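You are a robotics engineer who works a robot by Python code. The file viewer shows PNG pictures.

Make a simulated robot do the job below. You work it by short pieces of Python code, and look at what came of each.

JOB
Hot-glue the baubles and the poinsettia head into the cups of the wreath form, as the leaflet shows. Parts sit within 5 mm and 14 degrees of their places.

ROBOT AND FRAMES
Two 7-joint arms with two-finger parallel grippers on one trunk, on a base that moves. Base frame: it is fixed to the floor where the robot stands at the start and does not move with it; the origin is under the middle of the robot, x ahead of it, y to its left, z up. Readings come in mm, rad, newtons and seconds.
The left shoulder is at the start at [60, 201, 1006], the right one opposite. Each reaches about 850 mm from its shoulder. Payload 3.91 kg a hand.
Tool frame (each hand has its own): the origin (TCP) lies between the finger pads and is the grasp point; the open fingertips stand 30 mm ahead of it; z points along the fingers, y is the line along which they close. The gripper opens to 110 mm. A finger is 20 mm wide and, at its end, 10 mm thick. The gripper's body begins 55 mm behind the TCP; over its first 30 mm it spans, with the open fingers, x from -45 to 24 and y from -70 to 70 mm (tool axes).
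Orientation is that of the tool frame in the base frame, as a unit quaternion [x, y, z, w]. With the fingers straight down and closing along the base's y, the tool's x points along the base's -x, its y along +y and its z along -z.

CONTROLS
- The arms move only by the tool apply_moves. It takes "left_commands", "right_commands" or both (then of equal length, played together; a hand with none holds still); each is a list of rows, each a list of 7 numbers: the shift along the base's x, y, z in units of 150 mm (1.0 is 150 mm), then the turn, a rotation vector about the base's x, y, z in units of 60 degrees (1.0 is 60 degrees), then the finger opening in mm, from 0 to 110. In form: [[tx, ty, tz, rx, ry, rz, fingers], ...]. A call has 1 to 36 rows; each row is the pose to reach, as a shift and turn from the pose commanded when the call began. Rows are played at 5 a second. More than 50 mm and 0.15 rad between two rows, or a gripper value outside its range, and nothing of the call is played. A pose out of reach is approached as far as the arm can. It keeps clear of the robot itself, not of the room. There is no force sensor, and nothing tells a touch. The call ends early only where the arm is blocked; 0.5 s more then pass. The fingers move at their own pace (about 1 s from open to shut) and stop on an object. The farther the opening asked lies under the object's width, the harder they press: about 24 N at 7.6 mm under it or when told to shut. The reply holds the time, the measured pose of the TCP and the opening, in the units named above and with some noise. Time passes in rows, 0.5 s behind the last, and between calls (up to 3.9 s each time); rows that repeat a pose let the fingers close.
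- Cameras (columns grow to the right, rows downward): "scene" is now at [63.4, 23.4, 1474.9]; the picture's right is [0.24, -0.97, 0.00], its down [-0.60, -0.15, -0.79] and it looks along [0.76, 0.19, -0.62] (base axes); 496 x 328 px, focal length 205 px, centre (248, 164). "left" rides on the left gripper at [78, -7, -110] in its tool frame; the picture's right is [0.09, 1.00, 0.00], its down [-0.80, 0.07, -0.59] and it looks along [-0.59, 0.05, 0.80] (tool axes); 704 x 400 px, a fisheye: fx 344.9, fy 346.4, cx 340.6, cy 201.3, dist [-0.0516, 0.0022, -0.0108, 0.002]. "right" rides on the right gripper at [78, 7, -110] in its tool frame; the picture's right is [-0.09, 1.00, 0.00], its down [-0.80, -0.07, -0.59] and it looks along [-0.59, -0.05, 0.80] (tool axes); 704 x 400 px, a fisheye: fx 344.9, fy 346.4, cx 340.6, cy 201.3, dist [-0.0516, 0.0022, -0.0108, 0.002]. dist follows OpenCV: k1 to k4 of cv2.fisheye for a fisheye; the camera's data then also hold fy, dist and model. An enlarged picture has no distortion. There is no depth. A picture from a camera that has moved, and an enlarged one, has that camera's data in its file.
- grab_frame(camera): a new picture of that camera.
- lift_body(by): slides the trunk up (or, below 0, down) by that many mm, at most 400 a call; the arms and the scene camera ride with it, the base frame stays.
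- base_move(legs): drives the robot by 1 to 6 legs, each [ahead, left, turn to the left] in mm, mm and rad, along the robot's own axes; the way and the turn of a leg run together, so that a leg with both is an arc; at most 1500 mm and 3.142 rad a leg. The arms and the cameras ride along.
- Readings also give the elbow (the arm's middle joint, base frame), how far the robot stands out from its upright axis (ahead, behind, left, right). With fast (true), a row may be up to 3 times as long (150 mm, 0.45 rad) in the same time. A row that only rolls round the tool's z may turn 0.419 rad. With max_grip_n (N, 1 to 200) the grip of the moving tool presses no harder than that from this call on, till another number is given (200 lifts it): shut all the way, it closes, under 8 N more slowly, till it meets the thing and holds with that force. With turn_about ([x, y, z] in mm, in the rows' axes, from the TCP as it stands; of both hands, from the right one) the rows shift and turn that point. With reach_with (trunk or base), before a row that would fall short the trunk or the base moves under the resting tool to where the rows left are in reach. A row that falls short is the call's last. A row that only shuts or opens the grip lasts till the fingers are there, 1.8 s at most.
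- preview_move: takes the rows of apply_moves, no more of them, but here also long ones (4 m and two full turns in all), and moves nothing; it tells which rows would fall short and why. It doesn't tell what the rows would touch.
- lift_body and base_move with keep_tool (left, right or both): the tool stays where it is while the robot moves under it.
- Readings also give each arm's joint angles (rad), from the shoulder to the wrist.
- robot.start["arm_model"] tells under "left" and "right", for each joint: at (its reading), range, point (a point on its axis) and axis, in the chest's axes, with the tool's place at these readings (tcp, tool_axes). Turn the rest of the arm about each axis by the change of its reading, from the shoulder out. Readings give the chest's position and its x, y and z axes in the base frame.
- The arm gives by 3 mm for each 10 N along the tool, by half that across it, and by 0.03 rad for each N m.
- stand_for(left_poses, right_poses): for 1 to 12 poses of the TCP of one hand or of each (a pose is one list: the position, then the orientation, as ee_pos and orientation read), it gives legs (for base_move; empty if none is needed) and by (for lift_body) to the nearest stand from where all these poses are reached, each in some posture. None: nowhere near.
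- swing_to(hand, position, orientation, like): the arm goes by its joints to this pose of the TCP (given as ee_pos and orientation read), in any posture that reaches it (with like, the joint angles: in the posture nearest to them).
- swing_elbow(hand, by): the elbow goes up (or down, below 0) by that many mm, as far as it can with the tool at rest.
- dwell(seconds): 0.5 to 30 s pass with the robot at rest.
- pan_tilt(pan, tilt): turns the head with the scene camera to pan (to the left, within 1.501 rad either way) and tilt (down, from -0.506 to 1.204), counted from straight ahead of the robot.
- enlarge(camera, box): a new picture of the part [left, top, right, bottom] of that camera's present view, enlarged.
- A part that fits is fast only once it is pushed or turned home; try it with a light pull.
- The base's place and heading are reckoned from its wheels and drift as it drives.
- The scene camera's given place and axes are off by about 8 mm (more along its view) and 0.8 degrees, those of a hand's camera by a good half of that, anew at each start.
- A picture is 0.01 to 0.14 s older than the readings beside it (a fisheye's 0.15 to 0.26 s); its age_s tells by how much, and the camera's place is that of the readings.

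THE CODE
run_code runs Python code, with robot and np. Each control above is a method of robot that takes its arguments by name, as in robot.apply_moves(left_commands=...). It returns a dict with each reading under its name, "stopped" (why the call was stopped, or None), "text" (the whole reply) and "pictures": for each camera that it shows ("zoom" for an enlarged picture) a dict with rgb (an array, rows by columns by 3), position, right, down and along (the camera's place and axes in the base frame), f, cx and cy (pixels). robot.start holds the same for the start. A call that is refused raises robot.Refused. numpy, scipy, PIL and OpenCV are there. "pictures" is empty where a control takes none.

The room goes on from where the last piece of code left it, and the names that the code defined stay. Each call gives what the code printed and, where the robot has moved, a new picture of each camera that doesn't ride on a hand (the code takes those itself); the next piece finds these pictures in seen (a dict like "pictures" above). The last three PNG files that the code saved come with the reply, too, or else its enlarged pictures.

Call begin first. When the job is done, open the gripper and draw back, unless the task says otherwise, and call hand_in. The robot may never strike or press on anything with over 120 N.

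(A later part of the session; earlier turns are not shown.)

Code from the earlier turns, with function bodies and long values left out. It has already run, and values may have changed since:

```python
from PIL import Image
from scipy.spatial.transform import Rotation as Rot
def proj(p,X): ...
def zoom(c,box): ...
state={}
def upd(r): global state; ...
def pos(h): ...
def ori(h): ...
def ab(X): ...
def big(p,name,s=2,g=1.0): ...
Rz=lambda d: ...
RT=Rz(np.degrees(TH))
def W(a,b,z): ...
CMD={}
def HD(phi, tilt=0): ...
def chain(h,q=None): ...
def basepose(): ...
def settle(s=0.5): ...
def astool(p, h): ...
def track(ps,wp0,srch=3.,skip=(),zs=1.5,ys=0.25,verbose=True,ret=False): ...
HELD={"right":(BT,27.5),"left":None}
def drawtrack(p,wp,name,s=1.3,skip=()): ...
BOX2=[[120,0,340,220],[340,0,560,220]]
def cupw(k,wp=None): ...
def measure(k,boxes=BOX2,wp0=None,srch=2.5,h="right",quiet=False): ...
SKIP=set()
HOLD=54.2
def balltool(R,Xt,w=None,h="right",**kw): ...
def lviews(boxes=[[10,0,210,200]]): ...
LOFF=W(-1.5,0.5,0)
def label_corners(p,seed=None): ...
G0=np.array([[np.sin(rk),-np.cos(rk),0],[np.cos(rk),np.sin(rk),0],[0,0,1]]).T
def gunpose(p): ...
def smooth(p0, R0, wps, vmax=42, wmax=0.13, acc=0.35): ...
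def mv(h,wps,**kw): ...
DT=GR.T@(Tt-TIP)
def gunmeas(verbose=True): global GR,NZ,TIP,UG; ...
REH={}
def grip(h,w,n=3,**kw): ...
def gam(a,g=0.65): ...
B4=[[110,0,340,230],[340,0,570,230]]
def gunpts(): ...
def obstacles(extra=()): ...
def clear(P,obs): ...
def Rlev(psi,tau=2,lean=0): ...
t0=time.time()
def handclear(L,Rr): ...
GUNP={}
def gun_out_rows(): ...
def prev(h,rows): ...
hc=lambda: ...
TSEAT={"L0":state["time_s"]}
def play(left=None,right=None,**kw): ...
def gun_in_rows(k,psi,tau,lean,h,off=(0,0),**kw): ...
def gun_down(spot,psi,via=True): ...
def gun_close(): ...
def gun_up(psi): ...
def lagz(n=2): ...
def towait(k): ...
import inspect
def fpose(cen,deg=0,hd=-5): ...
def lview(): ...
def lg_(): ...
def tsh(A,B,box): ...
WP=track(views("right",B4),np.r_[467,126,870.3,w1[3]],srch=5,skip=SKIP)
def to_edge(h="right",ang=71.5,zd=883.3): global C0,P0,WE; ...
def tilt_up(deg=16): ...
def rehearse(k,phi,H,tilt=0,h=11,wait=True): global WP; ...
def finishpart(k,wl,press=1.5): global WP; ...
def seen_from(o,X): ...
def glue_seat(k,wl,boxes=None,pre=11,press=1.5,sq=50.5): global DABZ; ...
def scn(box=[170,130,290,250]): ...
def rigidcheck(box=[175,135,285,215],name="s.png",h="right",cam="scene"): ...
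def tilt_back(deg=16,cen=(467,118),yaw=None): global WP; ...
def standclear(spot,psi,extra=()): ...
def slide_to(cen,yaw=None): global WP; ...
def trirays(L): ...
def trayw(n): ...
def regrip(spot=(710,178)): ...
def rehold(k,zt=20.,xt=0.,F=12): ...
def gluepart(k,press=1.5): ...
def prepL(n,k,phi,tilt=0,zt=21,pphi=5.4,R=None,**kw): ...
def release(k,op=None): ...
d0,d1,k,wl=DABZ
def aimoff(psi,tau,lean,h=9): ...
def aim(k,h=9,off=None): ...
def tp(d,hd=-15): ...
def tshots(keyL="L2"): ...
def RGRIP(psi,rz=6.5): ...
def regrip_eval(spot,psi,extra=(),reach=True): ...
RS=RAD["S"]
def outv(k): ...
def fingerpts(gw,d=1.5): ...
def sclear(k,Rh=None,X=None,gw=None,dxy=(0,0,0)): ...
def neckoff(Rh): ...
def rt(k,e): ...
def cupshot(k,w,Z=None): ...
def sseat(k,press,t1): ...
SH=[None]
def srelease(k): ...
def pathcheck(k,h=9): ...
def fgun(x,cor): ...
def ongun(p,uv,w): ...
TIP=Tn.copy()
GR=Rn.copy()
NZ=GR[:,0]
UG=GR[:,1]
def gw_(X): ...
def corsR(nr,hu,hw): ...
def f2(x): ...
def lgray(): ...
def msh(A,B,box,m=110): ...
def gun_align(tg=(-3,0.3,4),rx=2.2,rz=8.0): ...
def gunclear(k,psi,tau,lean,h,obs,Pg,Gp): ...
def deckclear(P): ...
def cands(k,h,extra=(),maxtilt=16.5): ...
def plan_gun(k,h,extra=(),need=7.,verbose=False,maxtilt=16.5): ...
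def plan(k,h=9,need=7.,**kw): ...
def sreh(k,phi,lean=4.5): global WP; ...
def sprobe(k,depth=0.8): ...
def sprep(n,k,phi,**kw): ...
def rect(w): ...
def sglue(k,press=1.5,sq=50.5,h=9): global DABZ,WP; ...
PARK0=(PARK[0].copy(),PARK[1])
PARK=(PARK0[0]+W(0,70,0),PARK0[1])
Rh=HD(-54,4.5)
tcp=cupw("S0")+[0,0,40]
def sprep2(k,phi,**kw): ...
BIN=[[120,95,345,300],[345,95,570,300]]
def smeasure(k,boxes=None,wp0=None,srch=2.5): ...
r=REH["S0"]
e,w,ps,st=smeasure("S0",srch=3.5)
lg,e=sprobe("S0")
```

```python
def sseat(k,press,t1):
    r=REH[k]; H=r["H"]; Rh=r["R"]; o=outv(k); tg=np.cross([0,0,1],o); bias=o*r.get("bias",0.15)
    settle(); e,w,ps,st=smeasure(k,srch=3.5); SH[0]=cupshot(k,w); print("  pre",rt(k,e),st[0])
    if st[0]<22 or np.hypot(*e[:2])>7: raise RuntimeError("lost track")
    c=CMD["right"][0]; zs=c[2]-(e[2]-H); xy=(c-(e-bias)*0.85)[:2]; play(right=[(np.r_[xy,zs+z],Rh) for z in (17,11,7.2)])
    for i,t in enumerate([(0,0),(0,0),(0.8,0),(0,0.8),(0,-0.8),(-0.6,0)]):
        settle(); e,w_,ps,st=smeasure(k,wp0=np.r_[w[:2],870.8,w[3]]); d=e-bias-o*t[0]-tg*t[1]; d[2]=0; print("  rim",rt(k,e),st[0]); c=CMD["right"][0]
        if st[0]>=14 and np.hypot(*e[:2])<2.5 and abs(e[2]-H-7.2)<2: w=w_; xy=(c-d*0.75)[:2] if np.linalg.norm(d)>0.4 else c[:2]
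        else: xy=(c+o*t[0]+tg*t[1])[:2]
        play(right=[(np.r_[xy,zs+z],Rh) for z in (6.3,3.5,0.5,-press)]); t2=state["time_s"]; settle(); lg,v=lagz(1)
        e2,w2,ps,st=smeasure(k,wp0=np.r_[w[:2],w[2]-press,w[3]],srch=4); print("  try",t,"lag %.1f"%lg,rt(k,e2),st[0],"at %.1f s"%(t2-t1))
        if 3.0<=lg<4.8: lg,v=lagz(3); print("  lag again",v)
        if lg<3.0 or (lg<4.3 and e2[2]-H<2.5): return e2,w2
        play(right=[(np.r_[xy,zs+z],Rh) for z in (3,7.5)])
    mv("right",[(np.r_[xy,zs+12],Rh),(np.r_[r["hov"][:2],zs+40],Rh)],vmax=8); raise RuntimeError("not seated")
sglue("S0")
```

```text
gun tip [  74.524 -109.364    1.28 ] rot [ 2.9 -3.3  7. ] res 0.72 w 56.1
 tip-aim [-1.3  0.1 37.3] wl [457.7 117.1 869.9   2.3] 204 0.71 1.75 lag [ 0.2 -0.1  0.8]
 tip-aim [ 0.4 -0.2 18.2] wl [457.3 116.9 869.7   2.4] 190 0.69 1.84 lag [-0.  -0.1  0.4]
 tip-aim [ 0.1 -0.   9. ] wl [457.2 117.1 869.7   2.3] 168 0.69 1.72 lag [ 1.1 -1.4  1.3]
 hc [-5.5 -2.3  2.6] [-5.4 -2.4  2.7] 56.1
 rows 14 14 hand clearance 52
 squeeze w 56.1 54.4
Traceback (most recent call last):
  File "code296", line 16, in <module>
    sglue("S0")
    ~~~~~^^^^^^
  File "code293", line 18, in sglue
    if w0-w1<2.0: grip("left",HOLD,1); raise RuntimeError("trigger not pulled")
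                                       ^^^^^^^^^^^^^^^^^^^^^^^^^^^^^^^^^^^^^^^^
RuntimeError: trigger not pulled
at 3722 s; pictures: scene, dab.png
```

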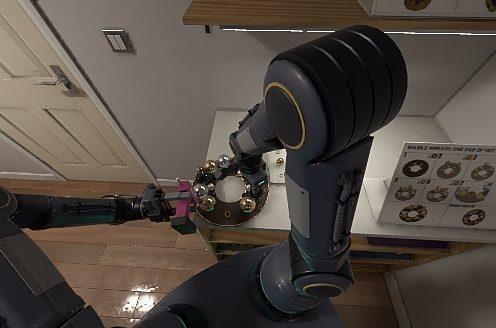

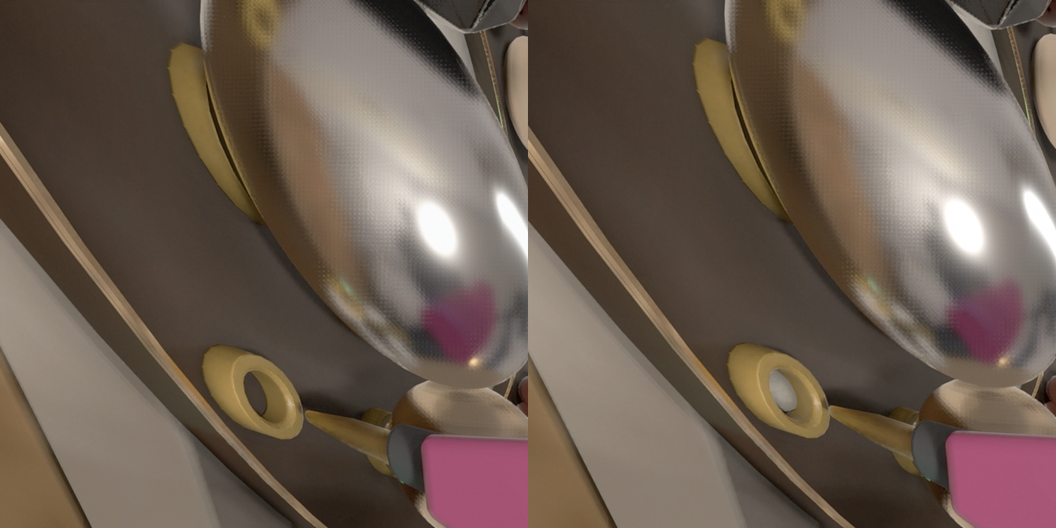

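```python
def sfinish(k,wl,press=1.5,sq=50.5):
    global WP,DABZ
    r=REH[k]; L=gun_out_rows()
    for dl in range(3,14):
        Rr=[tuple(CMD["right"])]*dl+smooth(*CMD["right"],[(r["hov"],r["R"]),(np.r_[r["hov"][:2],r["z"]+r["pre"]],None)],vmax=47,acc=0.4)
        c=handclear([l[:2] for l in L],Rr)
        if c>32: break
    print(" rows",len(L),len(Rr),"hand clearance %.0f"%c); assert c>32
    P=lviews([None])[0]; u,v=proj(P,cupw(k,wl)); l,t=int(np.clip(u-32,0,640)),int(np.clip(v-35,0,330)); box=[l,t,l+70,t+70]; d0=lviews([box])[0]; w0=state["left_grip_width"]
    w1=grip("left",sq,2); t1=state["time_s"]; d1=lviews([box])[0]; DABZ=(d0,d1,k,wl); print(" squeeze w",w0,w1)
    Image.fromarray(np.hstack([gam(d0["rgb"]),gam(d1["rgb"])])).resize((1056,528)).save("dab.png")
    play(left=L,right=Rr)
    e,w=sseat(k,press,t1); a,w=srelease(k); Image.fromarray(np.hstack([SH[0],a])).save("r.png"); TSEAT[k]=state["time_s"]; WP=np.r_[w[:2],870.3,w[3]]
    gunmeas(); print(hc())
def sglue(k,press=1.5,sq=50.5,h=9):
    h0=hc().copy(); p,wl=aim(k,h=h); X0,R=HELD["right"]; print(" hc",h0.round(1),hc().round(1),state["left_grip_width"])
    if hc()[0]>4 or np.linalg.norm(hc()-h0)>4.5: play(left=gun_out_rows()); raise RuntimeError("gun crept")
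    X,q,_=balltool(R,X0)
    if q>0.6 and np.linalg.norm(X-X0)>1.5: print(" slid in hand",X0,X); play(left=gun_out_rows()); raise RuntimeError("slid")
    sfinish(k,wl,press,sq)
t0=TIP.copy(); gunmeas(); print(hc(),state["time_s"]); assert np.linalg.norm(TIP-t0)<3
sfinish("S0",DABZ[3])
```

```text
gun tip [  71.745 -114.301    3.812] rot [ 1.6 -3.7  5.6] res 0.78 w 56.9
[-5.541 -5.378  2.364] 3722.1
Traceback (most recent call last):
  File "code297", line 21, in <module>
    t0=TIP.copy(); gunmeas(); print(hc(),state["time_s"]); assert np.linalg.norm(TIP-t0)<3
                                                                  ^^^^^^^^^^^^^^^^^^^^^^^^
AssertionError
at 3722 s; pictures: 5065_zoom.png
```

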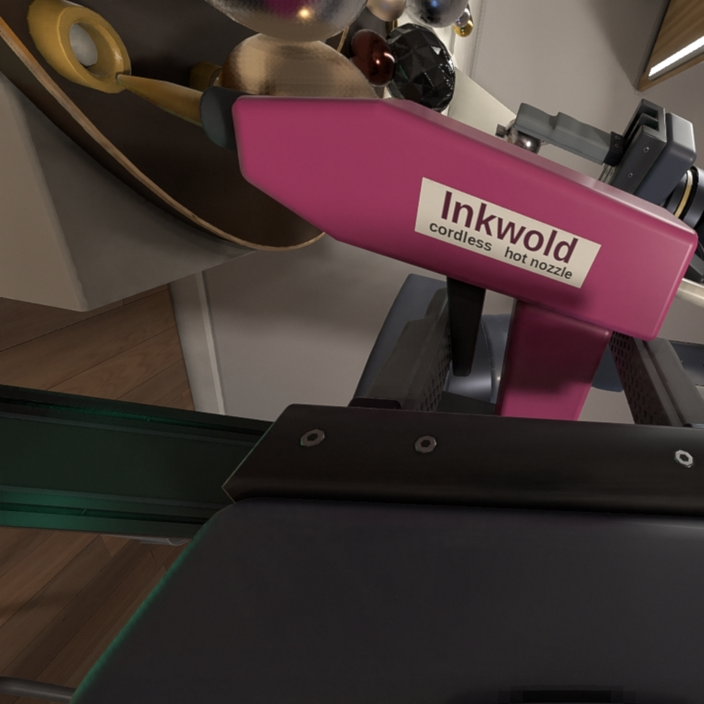

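```python
settle(); p=gunmeas(); print(hc(),state["time_s"],state["left_grip_width"]); big(p,"l.png",1,0.7)
```

```text
gun tip [  74.556 -109.168    1.838] rot [ 2.6 -3.4  7. ] res 0.75 w 56.4
[-5.459 -2.227  2.547] 3722.6 56.4
at 3723 s; pictures: scene, l.png
```

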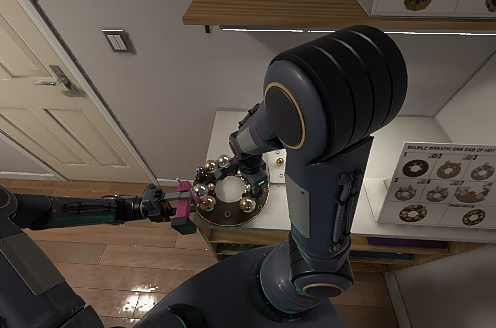

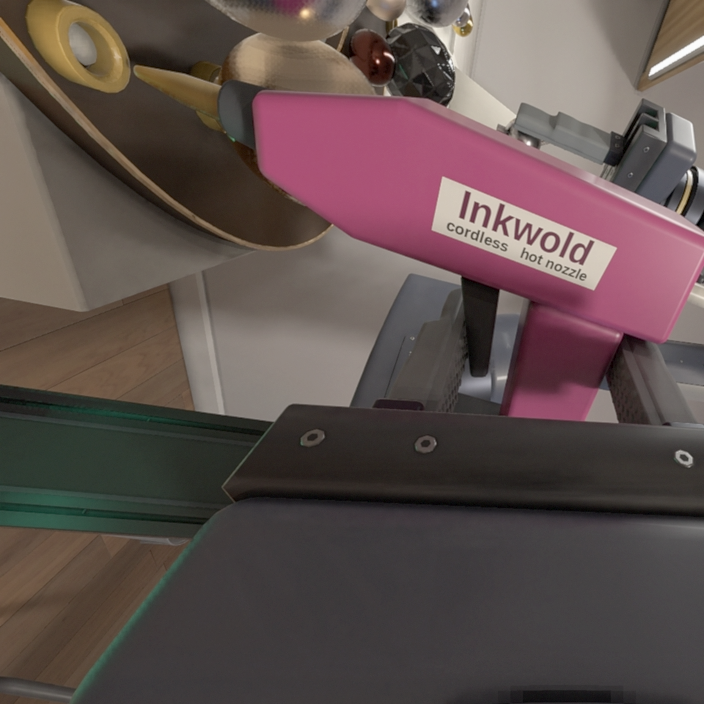

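```python
sfinish("S0",DABZ[3])
```

```text
rows 14 14 hand clearance 52
 squeeze w 56.4 53.6
  pre [ 2.74  0.18 20.89] 43
  rim [0.37 0.06 7.2 ] 35
  try (0, 0) lag 1.2 [ 0.13  0.54 -0.37] 42 at 7.0 s
 placed S0 free [2.77 0.31 1.4 ] at seat z [ 2.15  0.35 -0.  ] 0.93
 gun tip [  74.91  -109.089    2.118] rot [ 2.5 -3.4  7.1] res 0.79 w 56.3
[-5.231 -2.242  2.511]
at 3735 s; pictures: scene, dab.png, r.png
```

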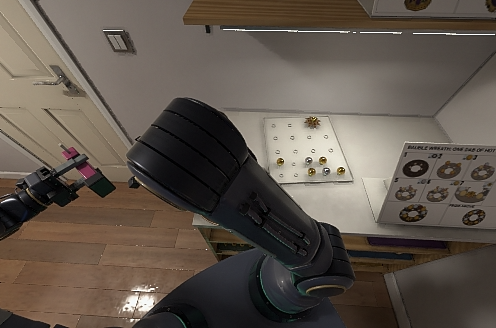

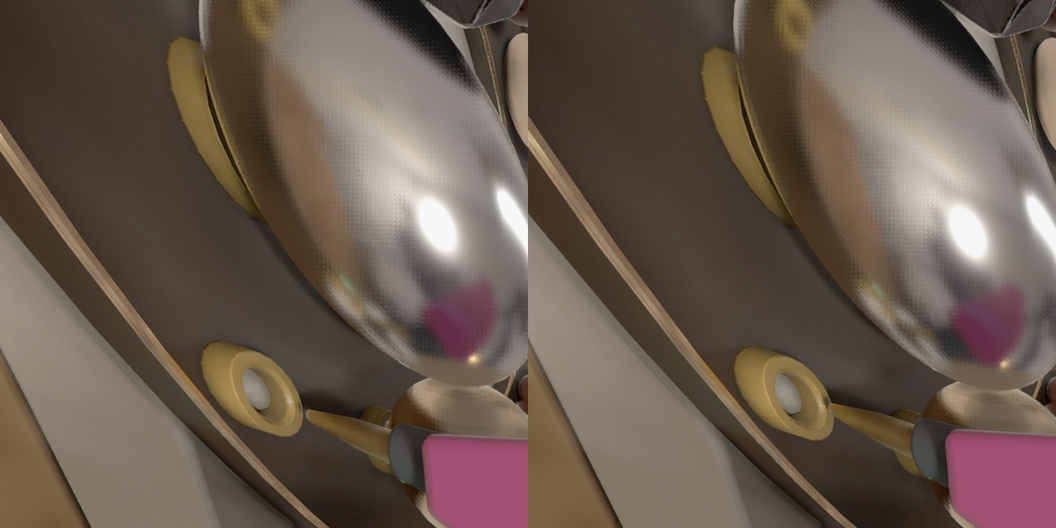

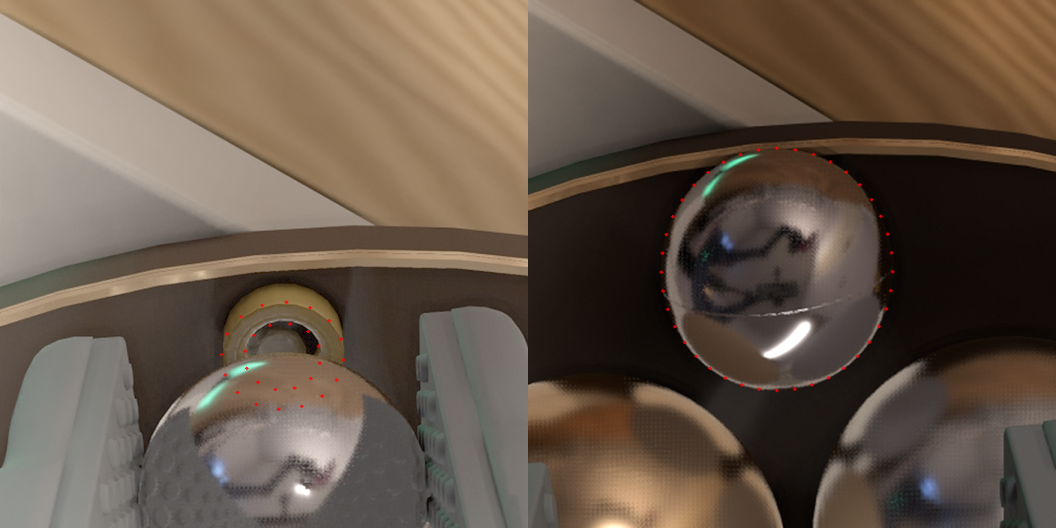

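```python
print(state["right_joint angles"]); sprep("ss4","S4",0)
```

```text
[-1.103, 0.925, -0.733, 1.721, 0.248, 0.894, 1.826]
 hover [ 601.586 -198.746  886.48 ] [ 601.464 -198.751  886.8  ] 0.93
 at [ 602.06  -198.654  885.901] [-0.159  0.099  0.007] 0.91
 held [ 6.11  -0.156 20.523] 0.98 30.5 30.5
 in hand [ 6.075 -0.144 20.504] 0.95 q [-0.286, 0.86, -0.501, 1.276, 0.063, 1.121, 0.412]
 clear ball/fingers (2.9, [5.7, 5.5]) seen (356, 0.9128205128205128, np.float64(1.4979649727610533))
 at pre [ 2.71  0.29 20.14] (238, 0.9754098360655737, np.float64(1.5761350338429758))
 pre [ 2.79  0.34 20.31] above rim [0.34 0.08 6.83] down [ 0.26 -0.01  0.96] lag 0.6 form [458.4 117.2 870.4   2.5] [458.9 117.  870.2   2.7]
 nozzle off vertical 5 skipped 0  gun plan (-40, 3, 16, 7.2)
 path in [ 6.4 99.  99. ] out [ 8.7 99.  99. ]
 hold (array([ 5.828, -0.131, 20.976]), 0.9333333333333333)
at 3764 s; pictures: scene, p.png, r.png
```

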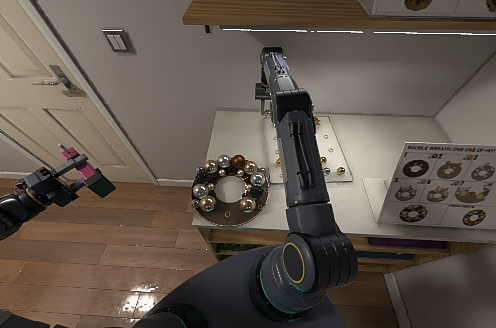

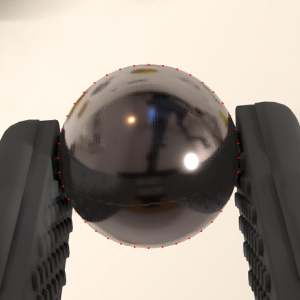

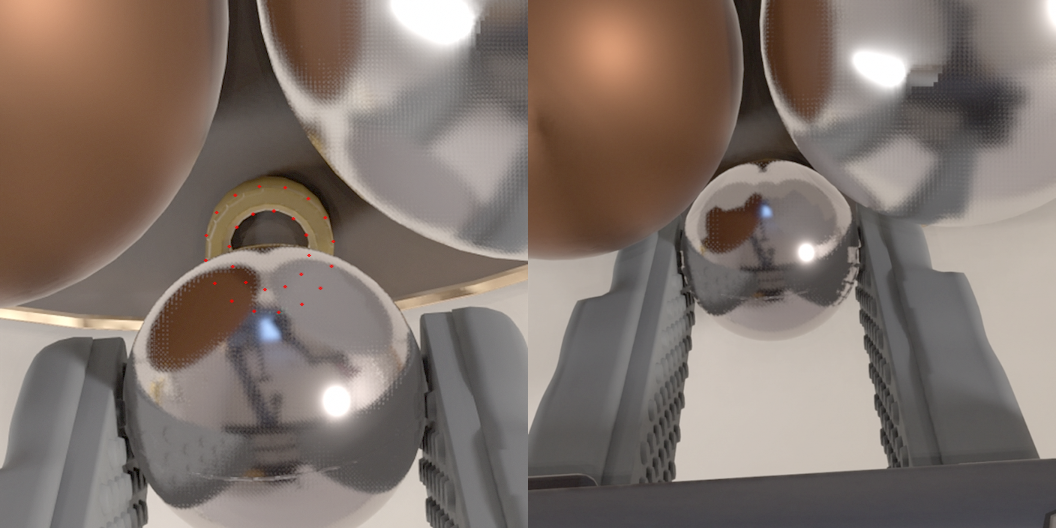

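```python
sglue("S4")
```

```text
gun tip [  76.02  -108.66     2.241] rot [ 2.4 -3.3  7.6] res 0.79 w 56.1
 tip-aim [-0.2  1.  38.6] wl [458.2 117.4 868.7   2.3] 56 0.89 1.42 lag [-1.5 -1.   0.3]
 tip-aim [ 0.4  0.3 17.5] wl [457.8 117.9 869.2   1.9] 37 0.88 1.04 lag [-1.1  1.   1.4]
 tip-aim [ 0.3 -1.1  9.1] wl [457.7 118.4 869.1   2.1] 33 0.89 1.1 lag [-1.  -0.8  1.5]
 tip-aim [-0.4  0.5  8.6] wl [458.  117.7 869.5   2.2] 34 0.89 1.09 lag [-1.2 -0.6  0.1]
 hc [-5.2 -2.2  2.5] [-5.  -2.4  2.8] 56.1
 rows 15 11 hand clearance 105
 squeeze w 56.1 53.5
  pre [ 1.77  0.53 20.62] 238
  rim [ 1.01 -0.13  7.47] 214
  try (0, 0) lag 1.9 [ 0.19 -0.33  0.88] 198 at 7.1 s
 placed S4 free [ 1.69 -0.25  1.51] at seat z [ 2.03 -0.29 -0.  ] 0.96
 gun tip [  75.366 -109.318    1.783] rot [ 2.7 -3.1  6.7] res 0.76 w 56.4
[-4.072 -1.954  3.142]
at 3785 s; pictures: scene, dab.png, r.png
```

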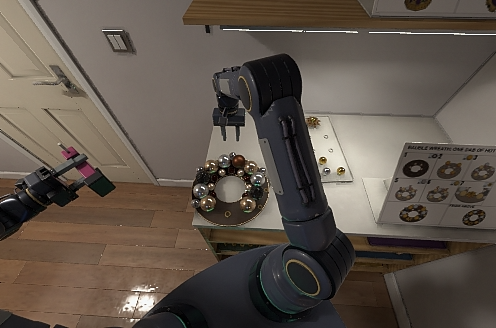

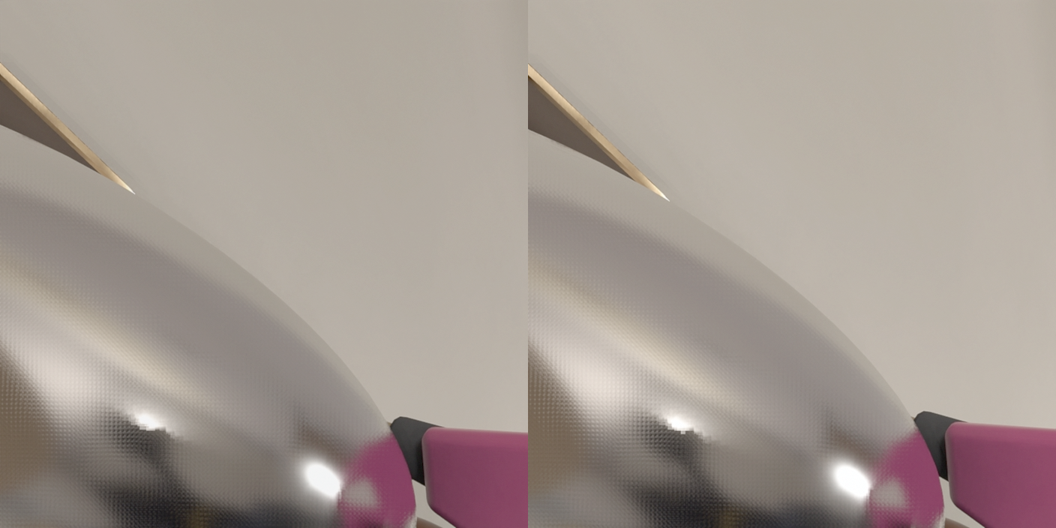

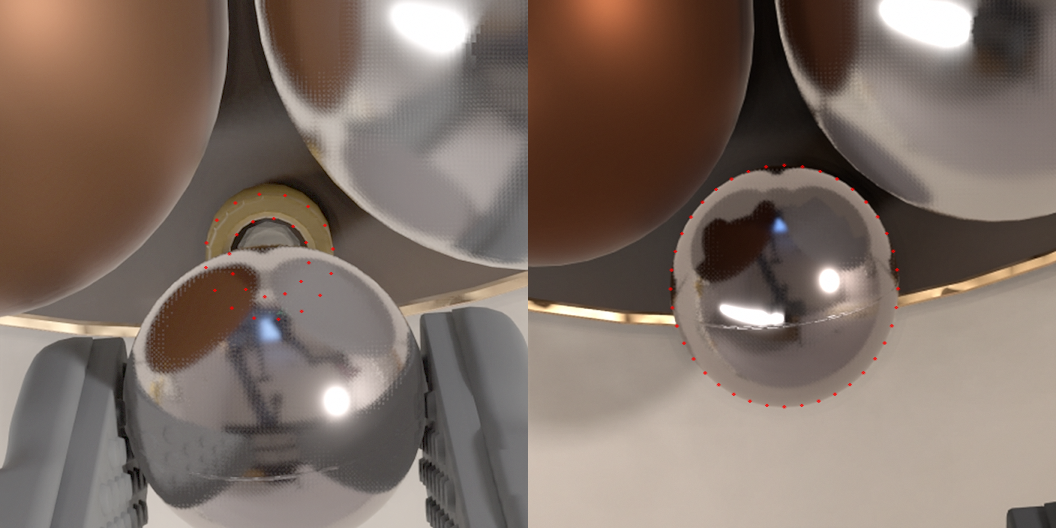

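```python
sprep("ss5","S8",56,maxtilt=18.5)
```

```text
hover [ 553.397 -264.205  886.706] [ 553.355 -264.207  886.8  ] 0.98
 at [ 557.542 -262.903  879.069] [ 0.304  1.131 -0.024] 0.78
 at [ 552.887 -264.302  886.475] [ 0.262 -1.165 -0.032] 0.81
 at [ 557.268 -263.552  879.146] [ 0.045  0.557 -0.024] 0.8
 held [-6.128 -0.095 23.414] 0.97 30.3 30.3
 in hand [-6.133 -0.129 23.704] 0.98 q [-0.318, 0.141, -0.333, 2.398, -0.485, 0.592, -0.103]
 clear ball/fingers (3.1, [5.6, 5.4]) seen (132, 0.8048780487804879, np.float64(1.3399914399749413))
 at pre [ 2.85 -0.48 21.41] (44, 0.8979591836734694, np.float64(1.1146366168877315))
 pre [ 2.76 -0.5  21.43] above rim [ 1.13 -0.57  8.17] down [-0.42 -0.04  1.14] lag 0.2 form [459.9 115.5 870.2   2.5] [459.9 115.1 869.9   2.6]
 nozzle off vertical 14 skipped 0  gun plan (-80, 12, 14, 7.3)
 path in [ 9.2 15.3 13.7] out [13.4 22.4 20.7]
 hold (array([-6.04 , -0.135, 23.395]), 0.975)
at 3816 s; pictures: scene, p.png, r.png
```

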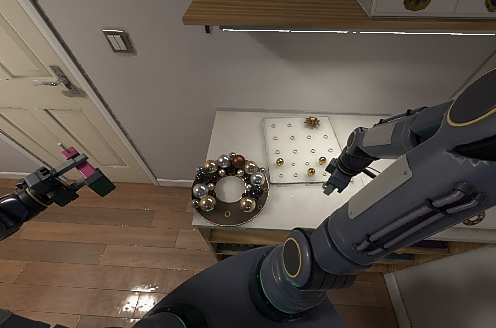

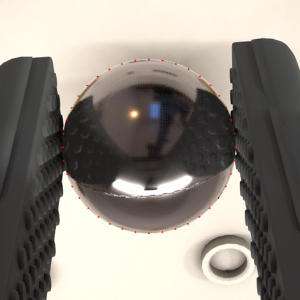

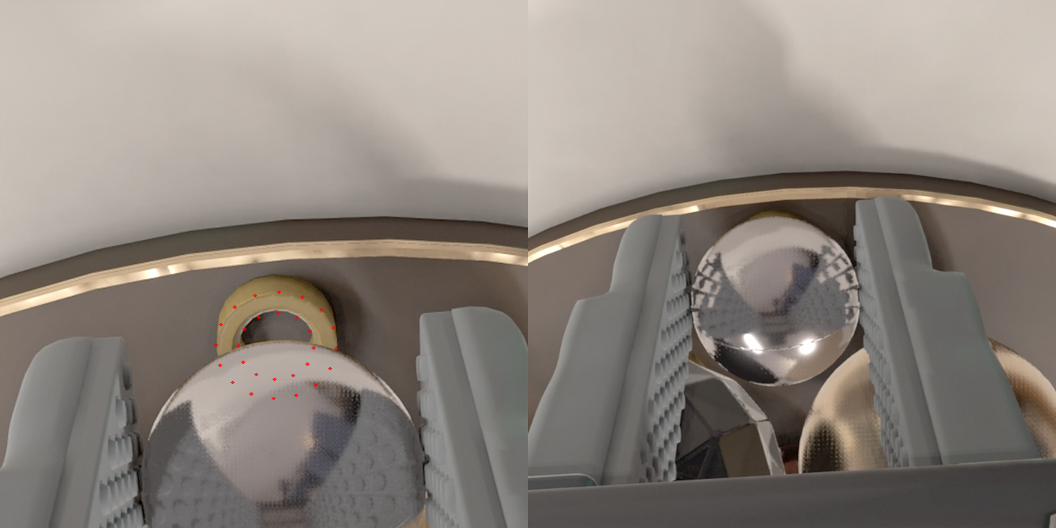

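```python
print([x.round() for x in chain("right")]); sglue("S8")
```

```text
[array([ 163., -118., 1141.]), array([ 213., -219., 1459.]), array([ 407., -242., 1215.]), array([ 414., -229., 1011.])]
 gun tip [71.287  4.11  50.198] rot [37.1 70.8 49.2] res 8.64 w 56.5
 tip-aim [ 37.7 -66.4 138.3] wl [456.8 117.1 867.4   2.2] 28 1.0 0.87 lag [ 0.6 -2.2  1.2]
Traceback (most recent call last):
  File "code303", line 1, in <module>
    print([x.round() for x in chain("right")]); sglue("S8")
                                                ~~~~~^^^^^^
  File "code297", line 16, in sglue
    h0=hc().copy(); p,wl=aim(k,h=h); X0,R=HELD["right"]; print(" hc",h0.round(1),hc().round(1),state["left_grip_width"])
                         ~~~^^^^^^^
  File "code253", line 32, in aim
    if n<30 or fr<0.4 or np.hypot(*e[:2])>12 or abs(wl[2]-870)>3.2: drawtrack(ps[0],wl,"err.png"); raise RuntimeError("aim lost")
                                                                                                   ^^^^^^^^^^^^^^^^^^^^^^^^^^^^^^
RuntimeError: aim lost
at 3821 s; pictures: scene, err.png
```

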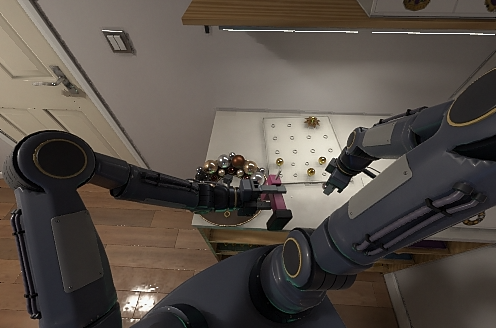

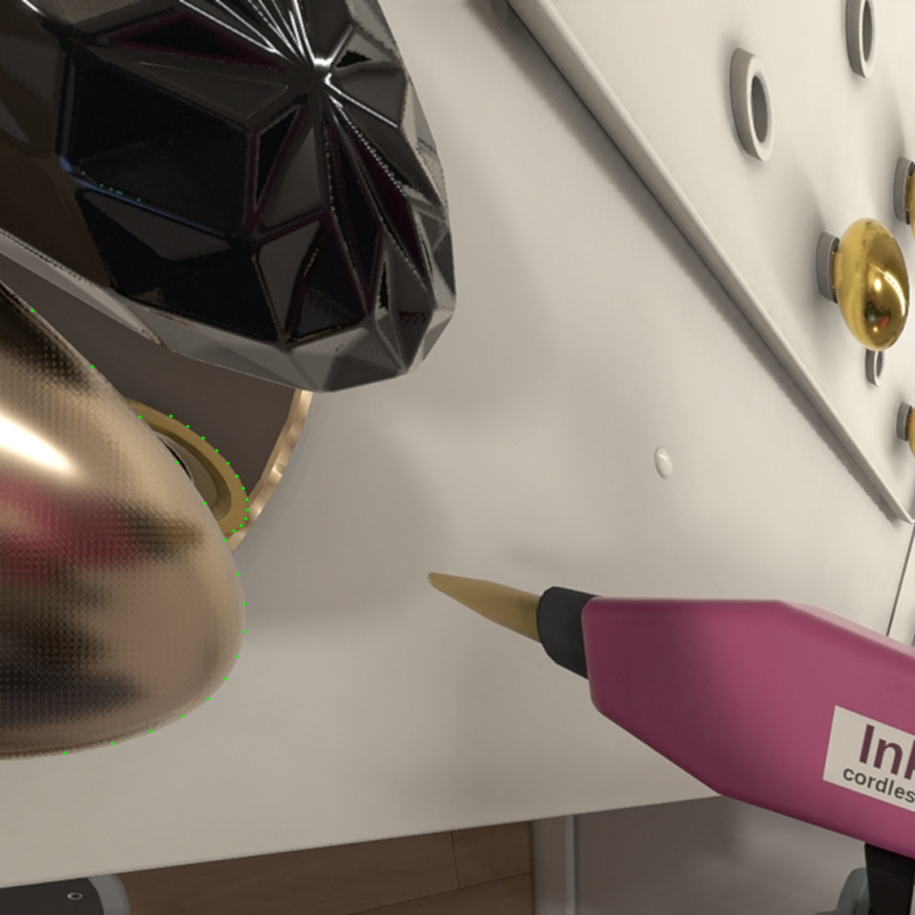

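```python
p=astool(zoom("left",[60,0,460,400]),"left")
a=p["rgb"].astype(np.float32); r_=(a[...,1]+5)/(a[...,0]+5); pink=((r_<0.62)&(a[...,2]>a[...,1])).astype(np.uint8)*255
Image.fromarray(np.hstack([p["rgb"],np.dstack([pink]*3)])).save("l.png")
try: print(label_corners(p)); print(gunpose(p))
except Exception as e: print(e)
```

```text
[[607.587 210.233]
 [610.274 210.829]
 [609.862 213.48 ]
 [607.496 213.297]]
(array([-306.209,  372.084, 1616.832]), array([ 1.093, -0.2  , -0.069]), np.float64(0.08788154391515945))
at 3821 s; pictures: l.png
```

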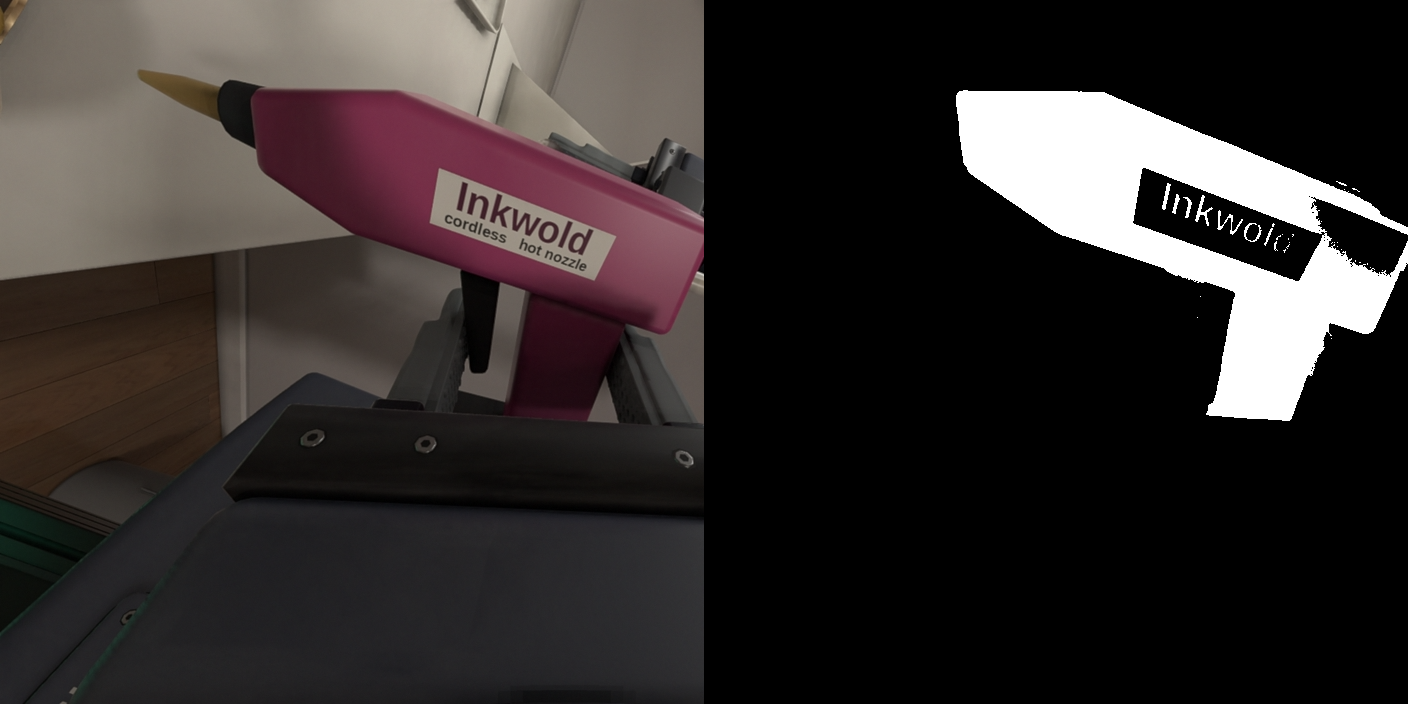

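```python
PT=[0.62]; src_=inspect.getsource(label_corners).replace("r<0.62","r<PT[0]"); exec(src_)
def gunmeas(verbose=True):
    global TIP,NZ,UG,GR
    p=astool(zoom("left",[60,0,460,400]),"left"); ok=False
    for th in (0.62,0.72,0.8,0.55):
        PT[0]=th
        try: t,rv,e=gunpose(p)
        except Exception: continue
        if e<1.6 and np.linalg.norm(t-[75,-108,10])<90: ok=True; break
    if not ok: big(p,"err.png",1,0.8); raise RuntimeError("gun label not read")
    GR=Rot.from_rotvec(rv).as_matrix()@G0; TIP=t+GR@DT; NZ=GR[:,0]; UG=GR[:,1]
    if verbose: print(" gun tip",TIP,"rot",np.degrees(rv).round(1),"res %.2f"%e,"w",state["left_grip_width"])
    return p
def aim(k,h=9,off=None,goin=True):
    psi,tau,lean,cl=GUNP[k]; off=aimoff(psi,tau,lean,h) if off is None else off
    if goin:
        rows=gun_in_rows(k,psi,tau,lean,h+28,off,wmax=0.07,acc=0.25); c=handclear(rows,[tuple(CMD["right"])]); assert c>25,c
        play(left=rows); settle()
    off=W(off[0],off[1],0)
    for it in range(7):
        gunmeas(it==0); ps=lviews([[10,0,190,180]]); wl,obs,fr,n,rms=track(ps,np.r_[WP[:3]+ab(LOFF)-[0,0,0.8],WP[3]-0.25],srch=4,zs=1.2,ret=True,verbose=False,skip=SKIP)
        e=CMD["left"][0]+ps[0]["Rm"].apply(TIP)-cupw(k,wl)-off; print(" tip-aim",ab(e).round(1),"wl",wl.round(1),n,round(fr,2),round(rms,2),"lag",ab(pos("left")-CMD["left"][0]).round(1))
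        if n<18 or fr<0.4 or np.hypot(*e[:2])>12 or abs(wl[2]-869.5)>3.2: drawtrack(ps[0],wl,"err.png"); raise RuntimeError("aim lost")
        if np.hypot(*e[:2])<0.9 and abs(e[2]-h)<2: break
        c=CMD["left"][0]; hz=h+9 if (it==0 and cl<8) else h
        mv("left",[(c-np.r_[e[:2],0],None),(c-e+[0,0,hz],None)],vmax=10,acc=0.25); settle()
    return ps[0],wl
gunmeas(); print(hc())
p,wl=aim("S8",goin=False); drawtrack(p,wl,"t0.png",1); print(hc(),balltool(RS,HELD["right"][0])[:2])
```

```text
gun tip [  73.618 -110.506    3.907] rot [ 2.3 -4.3  5.4] res 0.75 w 56.5
[-3.353 -1.354  3.013]
<string>:14: RuntimeWarning: invalid value encountered in divide
<string>:15: RuntimeWarning: invalid value encountered in divide
 gun tip [  73.663 -110.506    3.791] rot [ 2.3 -4.2  5.5] res 0.75 w 56.5
 tip-aim [-0.9 -5.4 37.2] wl [457.  117.6 868.3   2.2] 28 1.0 1.0 lag [ 0.6 -2.2  1.2]
LAG left [ 5.451 -0.307  5.546]
 tip-aim [-14.9 -13.9  13.7] wl [455.2 120.3 868.4   2.3] 16 0.76 1.52 lag [ 5.5 -0.4  5.5]
Traceback (most recent call last):
  File "code305", line 29, in <module>
    p,wl=aim("S8",goin=False); drawtrack(p,wl,"t0.png",1); print(hc(),balltool(RS,HELD["right"][0])[:2])
         ~~~^^^^^^^^^^^^^^^^^
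  File "code305", line 23, in aim
    if n<18 or fr<0.4 or np.hypot(*e[:2])>12 or abs(wl[2]-869.5)>3.2: drawtrack(ps[0],wl,"err.png"); raise RuntimeError("aim lost")
                                                                                                     ^^^^^^^^^^^^^^^^^^^^^^^^^^^^^^
RuntimeError: aim lost
at 3823 s; pictures: scene, err.png
```

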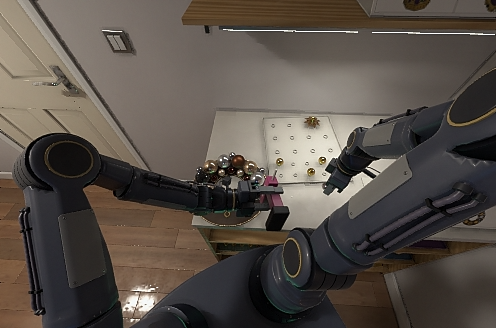

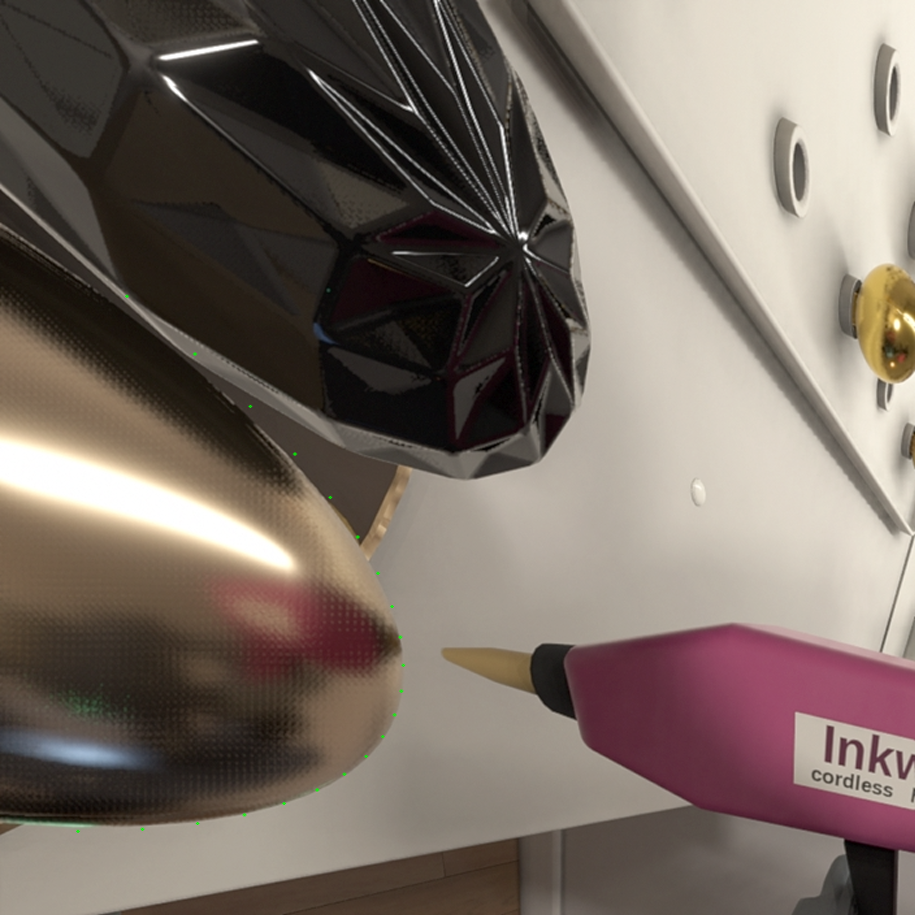

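```python
print(TIP,hc(),state["chest position"],state["left_grip_width"]); S1_=zoom("scene",[235,170,325,260])
c=CMD["left"][0]; mv("left",[(c+W(3,0,50),None)],vmax=8); settle(); p=gunmeas(); print(hc(),ab(pos("left")-CMD["left"][0]).round(1)); big(p,"l.png",0.8,0.7); big(S1_,"s.png",2,0.6)
```

```text
[  58.086 -116.966   11.275] [-2.935  1.545  2.866] [-6.9, 26.8, 1140.3] 58.4
 gun tip [  63.51  -115.796    8.273] rot [-0.3 -4.  -0. ] res 0.73 w 55.6
[-2.606  0.135  3.001] [-0.5 -0.3 -0.1]
at 3826 s; pictures: scene, l.png, s.png
```

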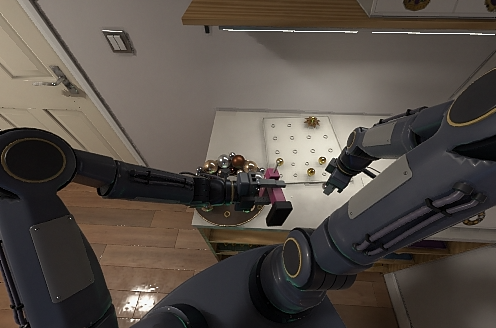

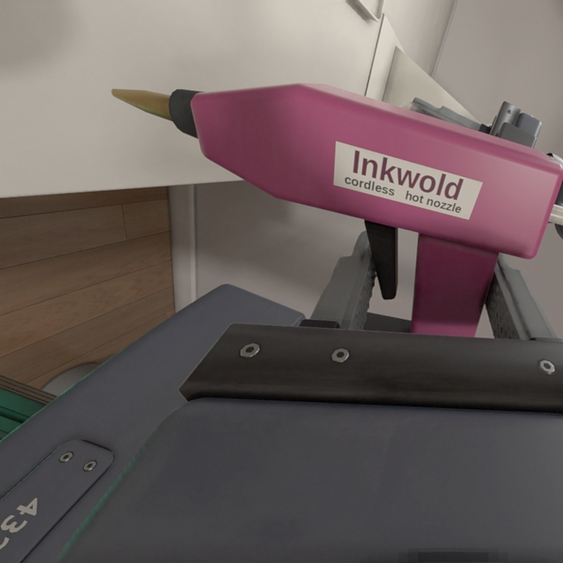

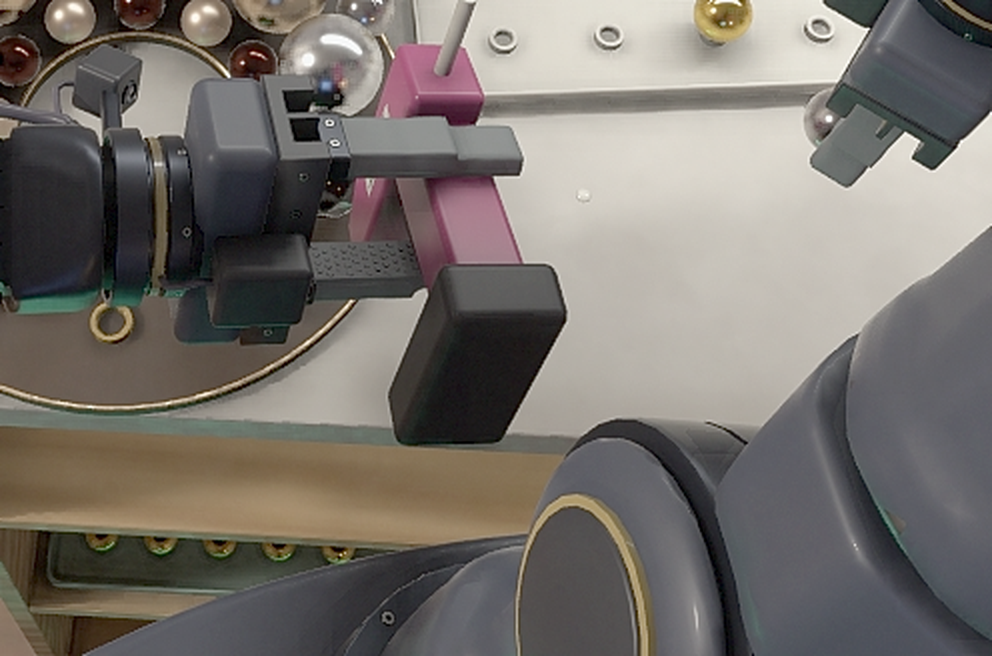

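```python
foot=np.array([[n,u,w] for n in (-168,-72) for u in (-126,-98) for w in (-24,24)],float); bp=basepose(); print(bp)
def torob(P): A=P@RT.as_matrix(); v=Rz(-bp[2]).apply(A-[bp[0],bp[1],0]); return v
Rc=Rot.from_rotvec(np.radians([-1.5,-4,-2.5])).as_matrix()@G0
Pc=CMD["left"][1].apply(foot@Rc.T+[58.1,-117,11.3])+c+W(5.5,-0.4,5.5); print("contact\n",torob(Pc).round())
GRn=Rot.from_rotvec(np.radians([2.5,-3,6.5])).as_matrix()@G0; TIPn=np.array([76,-109.3,2.])
def footat(X,psi,tau,lean,T_=None):
    R=Rlev(psi,tau,lean); T_=TIPn if T_ is None else T_; return torob(R.apply(foot@GRn.T)+X)
for nm,X,g in [("S0 ok",cupw("S0")+[0,0,9],(-80,-3,12)),("L8 ok",cupw("L8")+[0,0,9],(-40,0,16)),("L9 ok",W(379,51,879.3),(-50,0,16)),("L0 ok",W(370,193,879.3),(-40,0,8)),("S8 hover",cupw("S8")+W(-1,-5,37),(-80,12,14)),("S8 a",cupw("S8")+[0,0,9],(-50,9,16)),("S8 b",cupw("S8")+[0,0,9],(-40,9,16)),("S8 c",cupw("S8")+[0,0,9],(-30,12,14)),("P",cupw("P")+[0,0,9],(-40,9,16))]:
    F=footat(X,*g); print(nm,[tuple(x.round().astype(int).tolist()) for x in F[[0,1,4,5]]])
```

```text
[11.882 24.726 30.442]
contact
 [[ 197. -180. 1073.]
 [ 178. -223. 1065.]
 [ 223. -190. 1069.]
 [ 203. -234. 1062.]
 [ 192. -160.  979.]
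 [ 172. -203.  971.]
 [ 217. -171.  976.]
 [ 198. -214.  968.]]
S0 ok [(302, 72, 1037), (283, 28, 1038), (308, 67, 942), (288, 23, 942)]
L8 ok [(226, -241, 1048), (240, -287, 1047), (226, -238, 952), (239, -285, 951)]
L9 ok [(203, -158, 1048), (208, -206, 1047), (202, -155, 952), (207, -203, 951)]
L0 ok [(247, -61, 1029), (260, -107, 1027), (259, -53, 934), (272, -99, 932)]
S8 hover [(179, -181, 1074), (161, -224, 1062), (191, -161, 980), (172, -203, 969)]
S8 a [(185, -236, 1050), (190, -283, 1041), (182, -218, 956), (187, -265, 947)]
S8 b [(191, -257, 1050), (204, -302, 1041), (185, -240, 956), (198, -285, 947)]
S8 c [(199, -286, 1046), (219, -328, 1034), (190, -265, 952), (211, -307, 941)]
P [(218, -139, 1050), (231, -184, 1041), (212, -122, 956), (225, -168, 947)]
at 3826 s; pictures: none, as the robot has not moved
```

```python
c=CMD["left"]; rows=smooth(*c,[(c[0]+W(25,10,15),None),(W(420,300,1090),PARK[1]),PARK],vmax=25,wmax=0.05,acc=0.2)
Fm=np.array([torob(r[1].apply(foot@GR.T+TIP)+r[0]).min(0) for r in rows]); print(Fm.round()[:8]); obs=obstacles(); Pg=gunpts(); print(min(clear(r[1].apply(Pg)+r[0],obs) for r in rows))
play(left=rows); settle(); gunmeas(); print(hc())
mv("right",[(W(470,-150,1060),None)]); big(gunmeas(False),"l.png",0.6,0.8)
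```

```text
[[ 177. -231. 1011.]
 [ 186. -232. 1015.]
 [ 198. -234. 1022.]
 [ 209. -225. 1023.]
 [ 221. -212. 1023.]
 [ 233. -199. 1023.]
 [ 245. -186. 1023.]
 [ 258. -173. 1023.]]
27.980849765202727
 gun tip [  65.253 -114.972    7.044] rot [-0.4 -2.4  0.8] res 0.76 w 55.6
[-2.665 -0.023  3.416]
at 3836 s; pictures: scene, l.png
```

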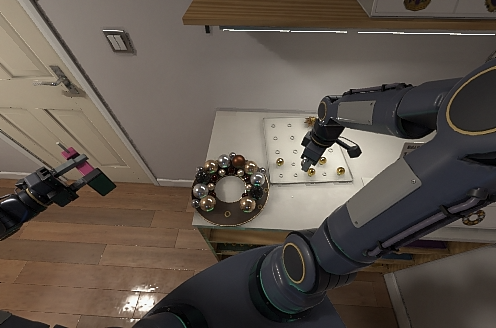

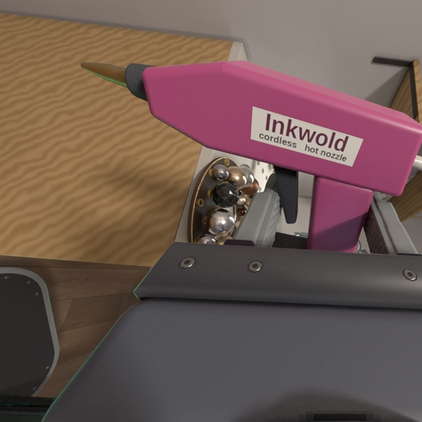

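```python
def regrip(spot=(709,178)):
    c,t=regrip_eval(spot,-45); print([x[0] for x in c],t); assert min(c[2][0],c[3][0])>15 and t.startswith("every")
    gun_down(spot,-45); gun_align(tg=(-5.5,0.3,3.5),rx=2.2,rz=6.0); gunmeas(); gun_close(); gun_up(-45)
regrip(); big(gunmeas(False),"l.png",0.6,0.8); print(balltool(RS,HELD["right"][0])[:2])
```

```text
[1.0, 3.5, 25.1, 30.0] every row is in reach
 clear 44.9 278
 gun tip [  66.587 -114.279    5.262] rot [ 0.1 -1.4  1.5] res 0.74 w 56.2
 gun tip [  66.581 -114.266    5.273] rot [ 0.1 -1.5  1.5] res 0.74 w 56.1
 gun tip [  66.534 -114.258    5.386] rot [ 0.  -1.5  1.5] res 0.73 w 56.1
 lag [-1.1 -0.4  1.6] [-2.703 -0.054  3.702]
 gun tip [  65.792 -113.135    3.616] rot [ 0.7 -0.9  1.2] res 0.78 w 70.6
[-2.892  1.416  3.978] up [ 0.043 -0.052  0.998] tip [798.718 262.393 983.807]
 heading 44.86871921086597 turn 6.049344445414809
 gun tip [  76.308 -108.493    0.095] rot [ 4.2 -2.8  6.7] res 0.77 w 70.6
 hc [-3.165 -1.25   4.8  ]
 hc [-5.099  0.083  3.437]
 gun tip [  74.437 -107.138   -1.091] rot [ 4.1 -2.6  6.7] res 0.77 w 70.6
 gun tip [  74.379 -109.481    0.598] rot [ 3.3 -3.   6.5] res 0.78 w 56.7
[-4.769 -1.925  3.185]
 gun tip [  75.211 -109.447    0.447] rot [ 3.3 -2.9  6.9] res 0.79 w 55.8
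[-4.559 -2.356  3.223] [0.469, 0.737, -0.059, 1.566, -1.833, -1.408, -0.874]
(array([-5.999, -0.084, 23.475]), 0.9083333333333333)
at 3878 s; pictures: scene, l.png
```

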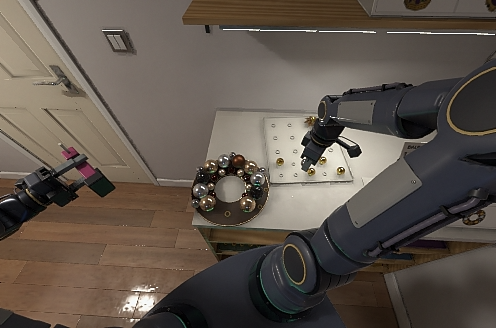

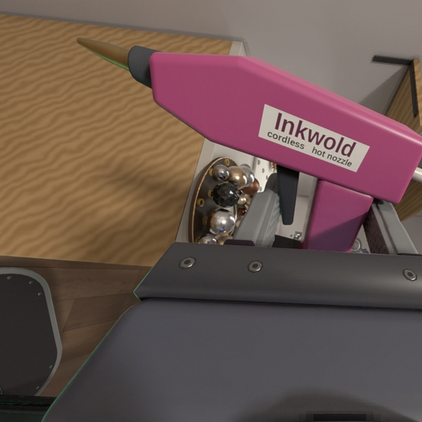

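```python
def lags(n=3):
    v=[]
    for i in range(n): settle(); v.append([ab(pos(h)-CMD[h][0]) for h in ("left","right")])
    return np.mean(v,0).round(1)
def nudge_base(ah,lf=0):
    print("lags before",lags().tolist()); x0,y0,t0=state["robot x, y, heading"]
    r=upd(robot.base_move(legs=[[float(ah),float(lf),0.]])); print(r.get("stopped")); settle(); x1,y1,t1=state["robot x, y, heading"]; Rr=Rz(np.degrees(t1-t0))
    for h in ("left","right"): CMD[h]=[Rr.apply(CMD[h][0]-[x0,y0,0])+[x1,y1,0],Rr*CMD[h][1]]
    print("base",basepose(),"lags after",lags().tolist(),[np.degrees((ori(h)*CMD[h][1].inv()).as_rotvec()).round(2) for h in ("left","right")])
nudge_base(-32)
mv("left",[PARK],vmax=20,acc=0.25); settle(); gunmeas(); print(hc())
sreh("S8",56+WP[3]); lg,e=sprobe("S8"); towait("S8")
```

```text
lags before [[0.4, 0.1, 0.7], [-3.4, 0.1, 1.2]]
None
base [-18.459   6.432  30.499] lags after [[3.1, 1.7, 1.2], [-0.3, 1.0, 0.4]] [array([-0.2 , -0.46, -0.04]), array([-0.21,  0.11, -0.49])]
 gun tip [  75.287 -109.424    0.35 ] rot [ 3.4 -3.   6.9] res 0.77 w 55.8
[-4.559 -2.393  3.223]
 in hand [-6.077 -0.088 23.637] 0.96 q [-0.124, 0.215, -0.133, 2.286, -0.492, 0.628, -0.099]
 clear ball/fingers (3.1, [5.5, 5.3]) seen (137, 0.8253012048192772, np.float64(1.4155991098091152))
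 at pre [ 3.32  1.35 20.92] (38, 0.8636363636363636, np.float64(0.9264083816429077))
 pre [ 3.43  1.3  21.38] above rim [ 0.67 -0.62  7.77] down [ 0.31 -0.27  1.01] lag -0.8 form [457.  115.1 870.3   2.7] [457.6 114.5 870.1   2.8]
at 3899 s; pictures: scene, r.png
```

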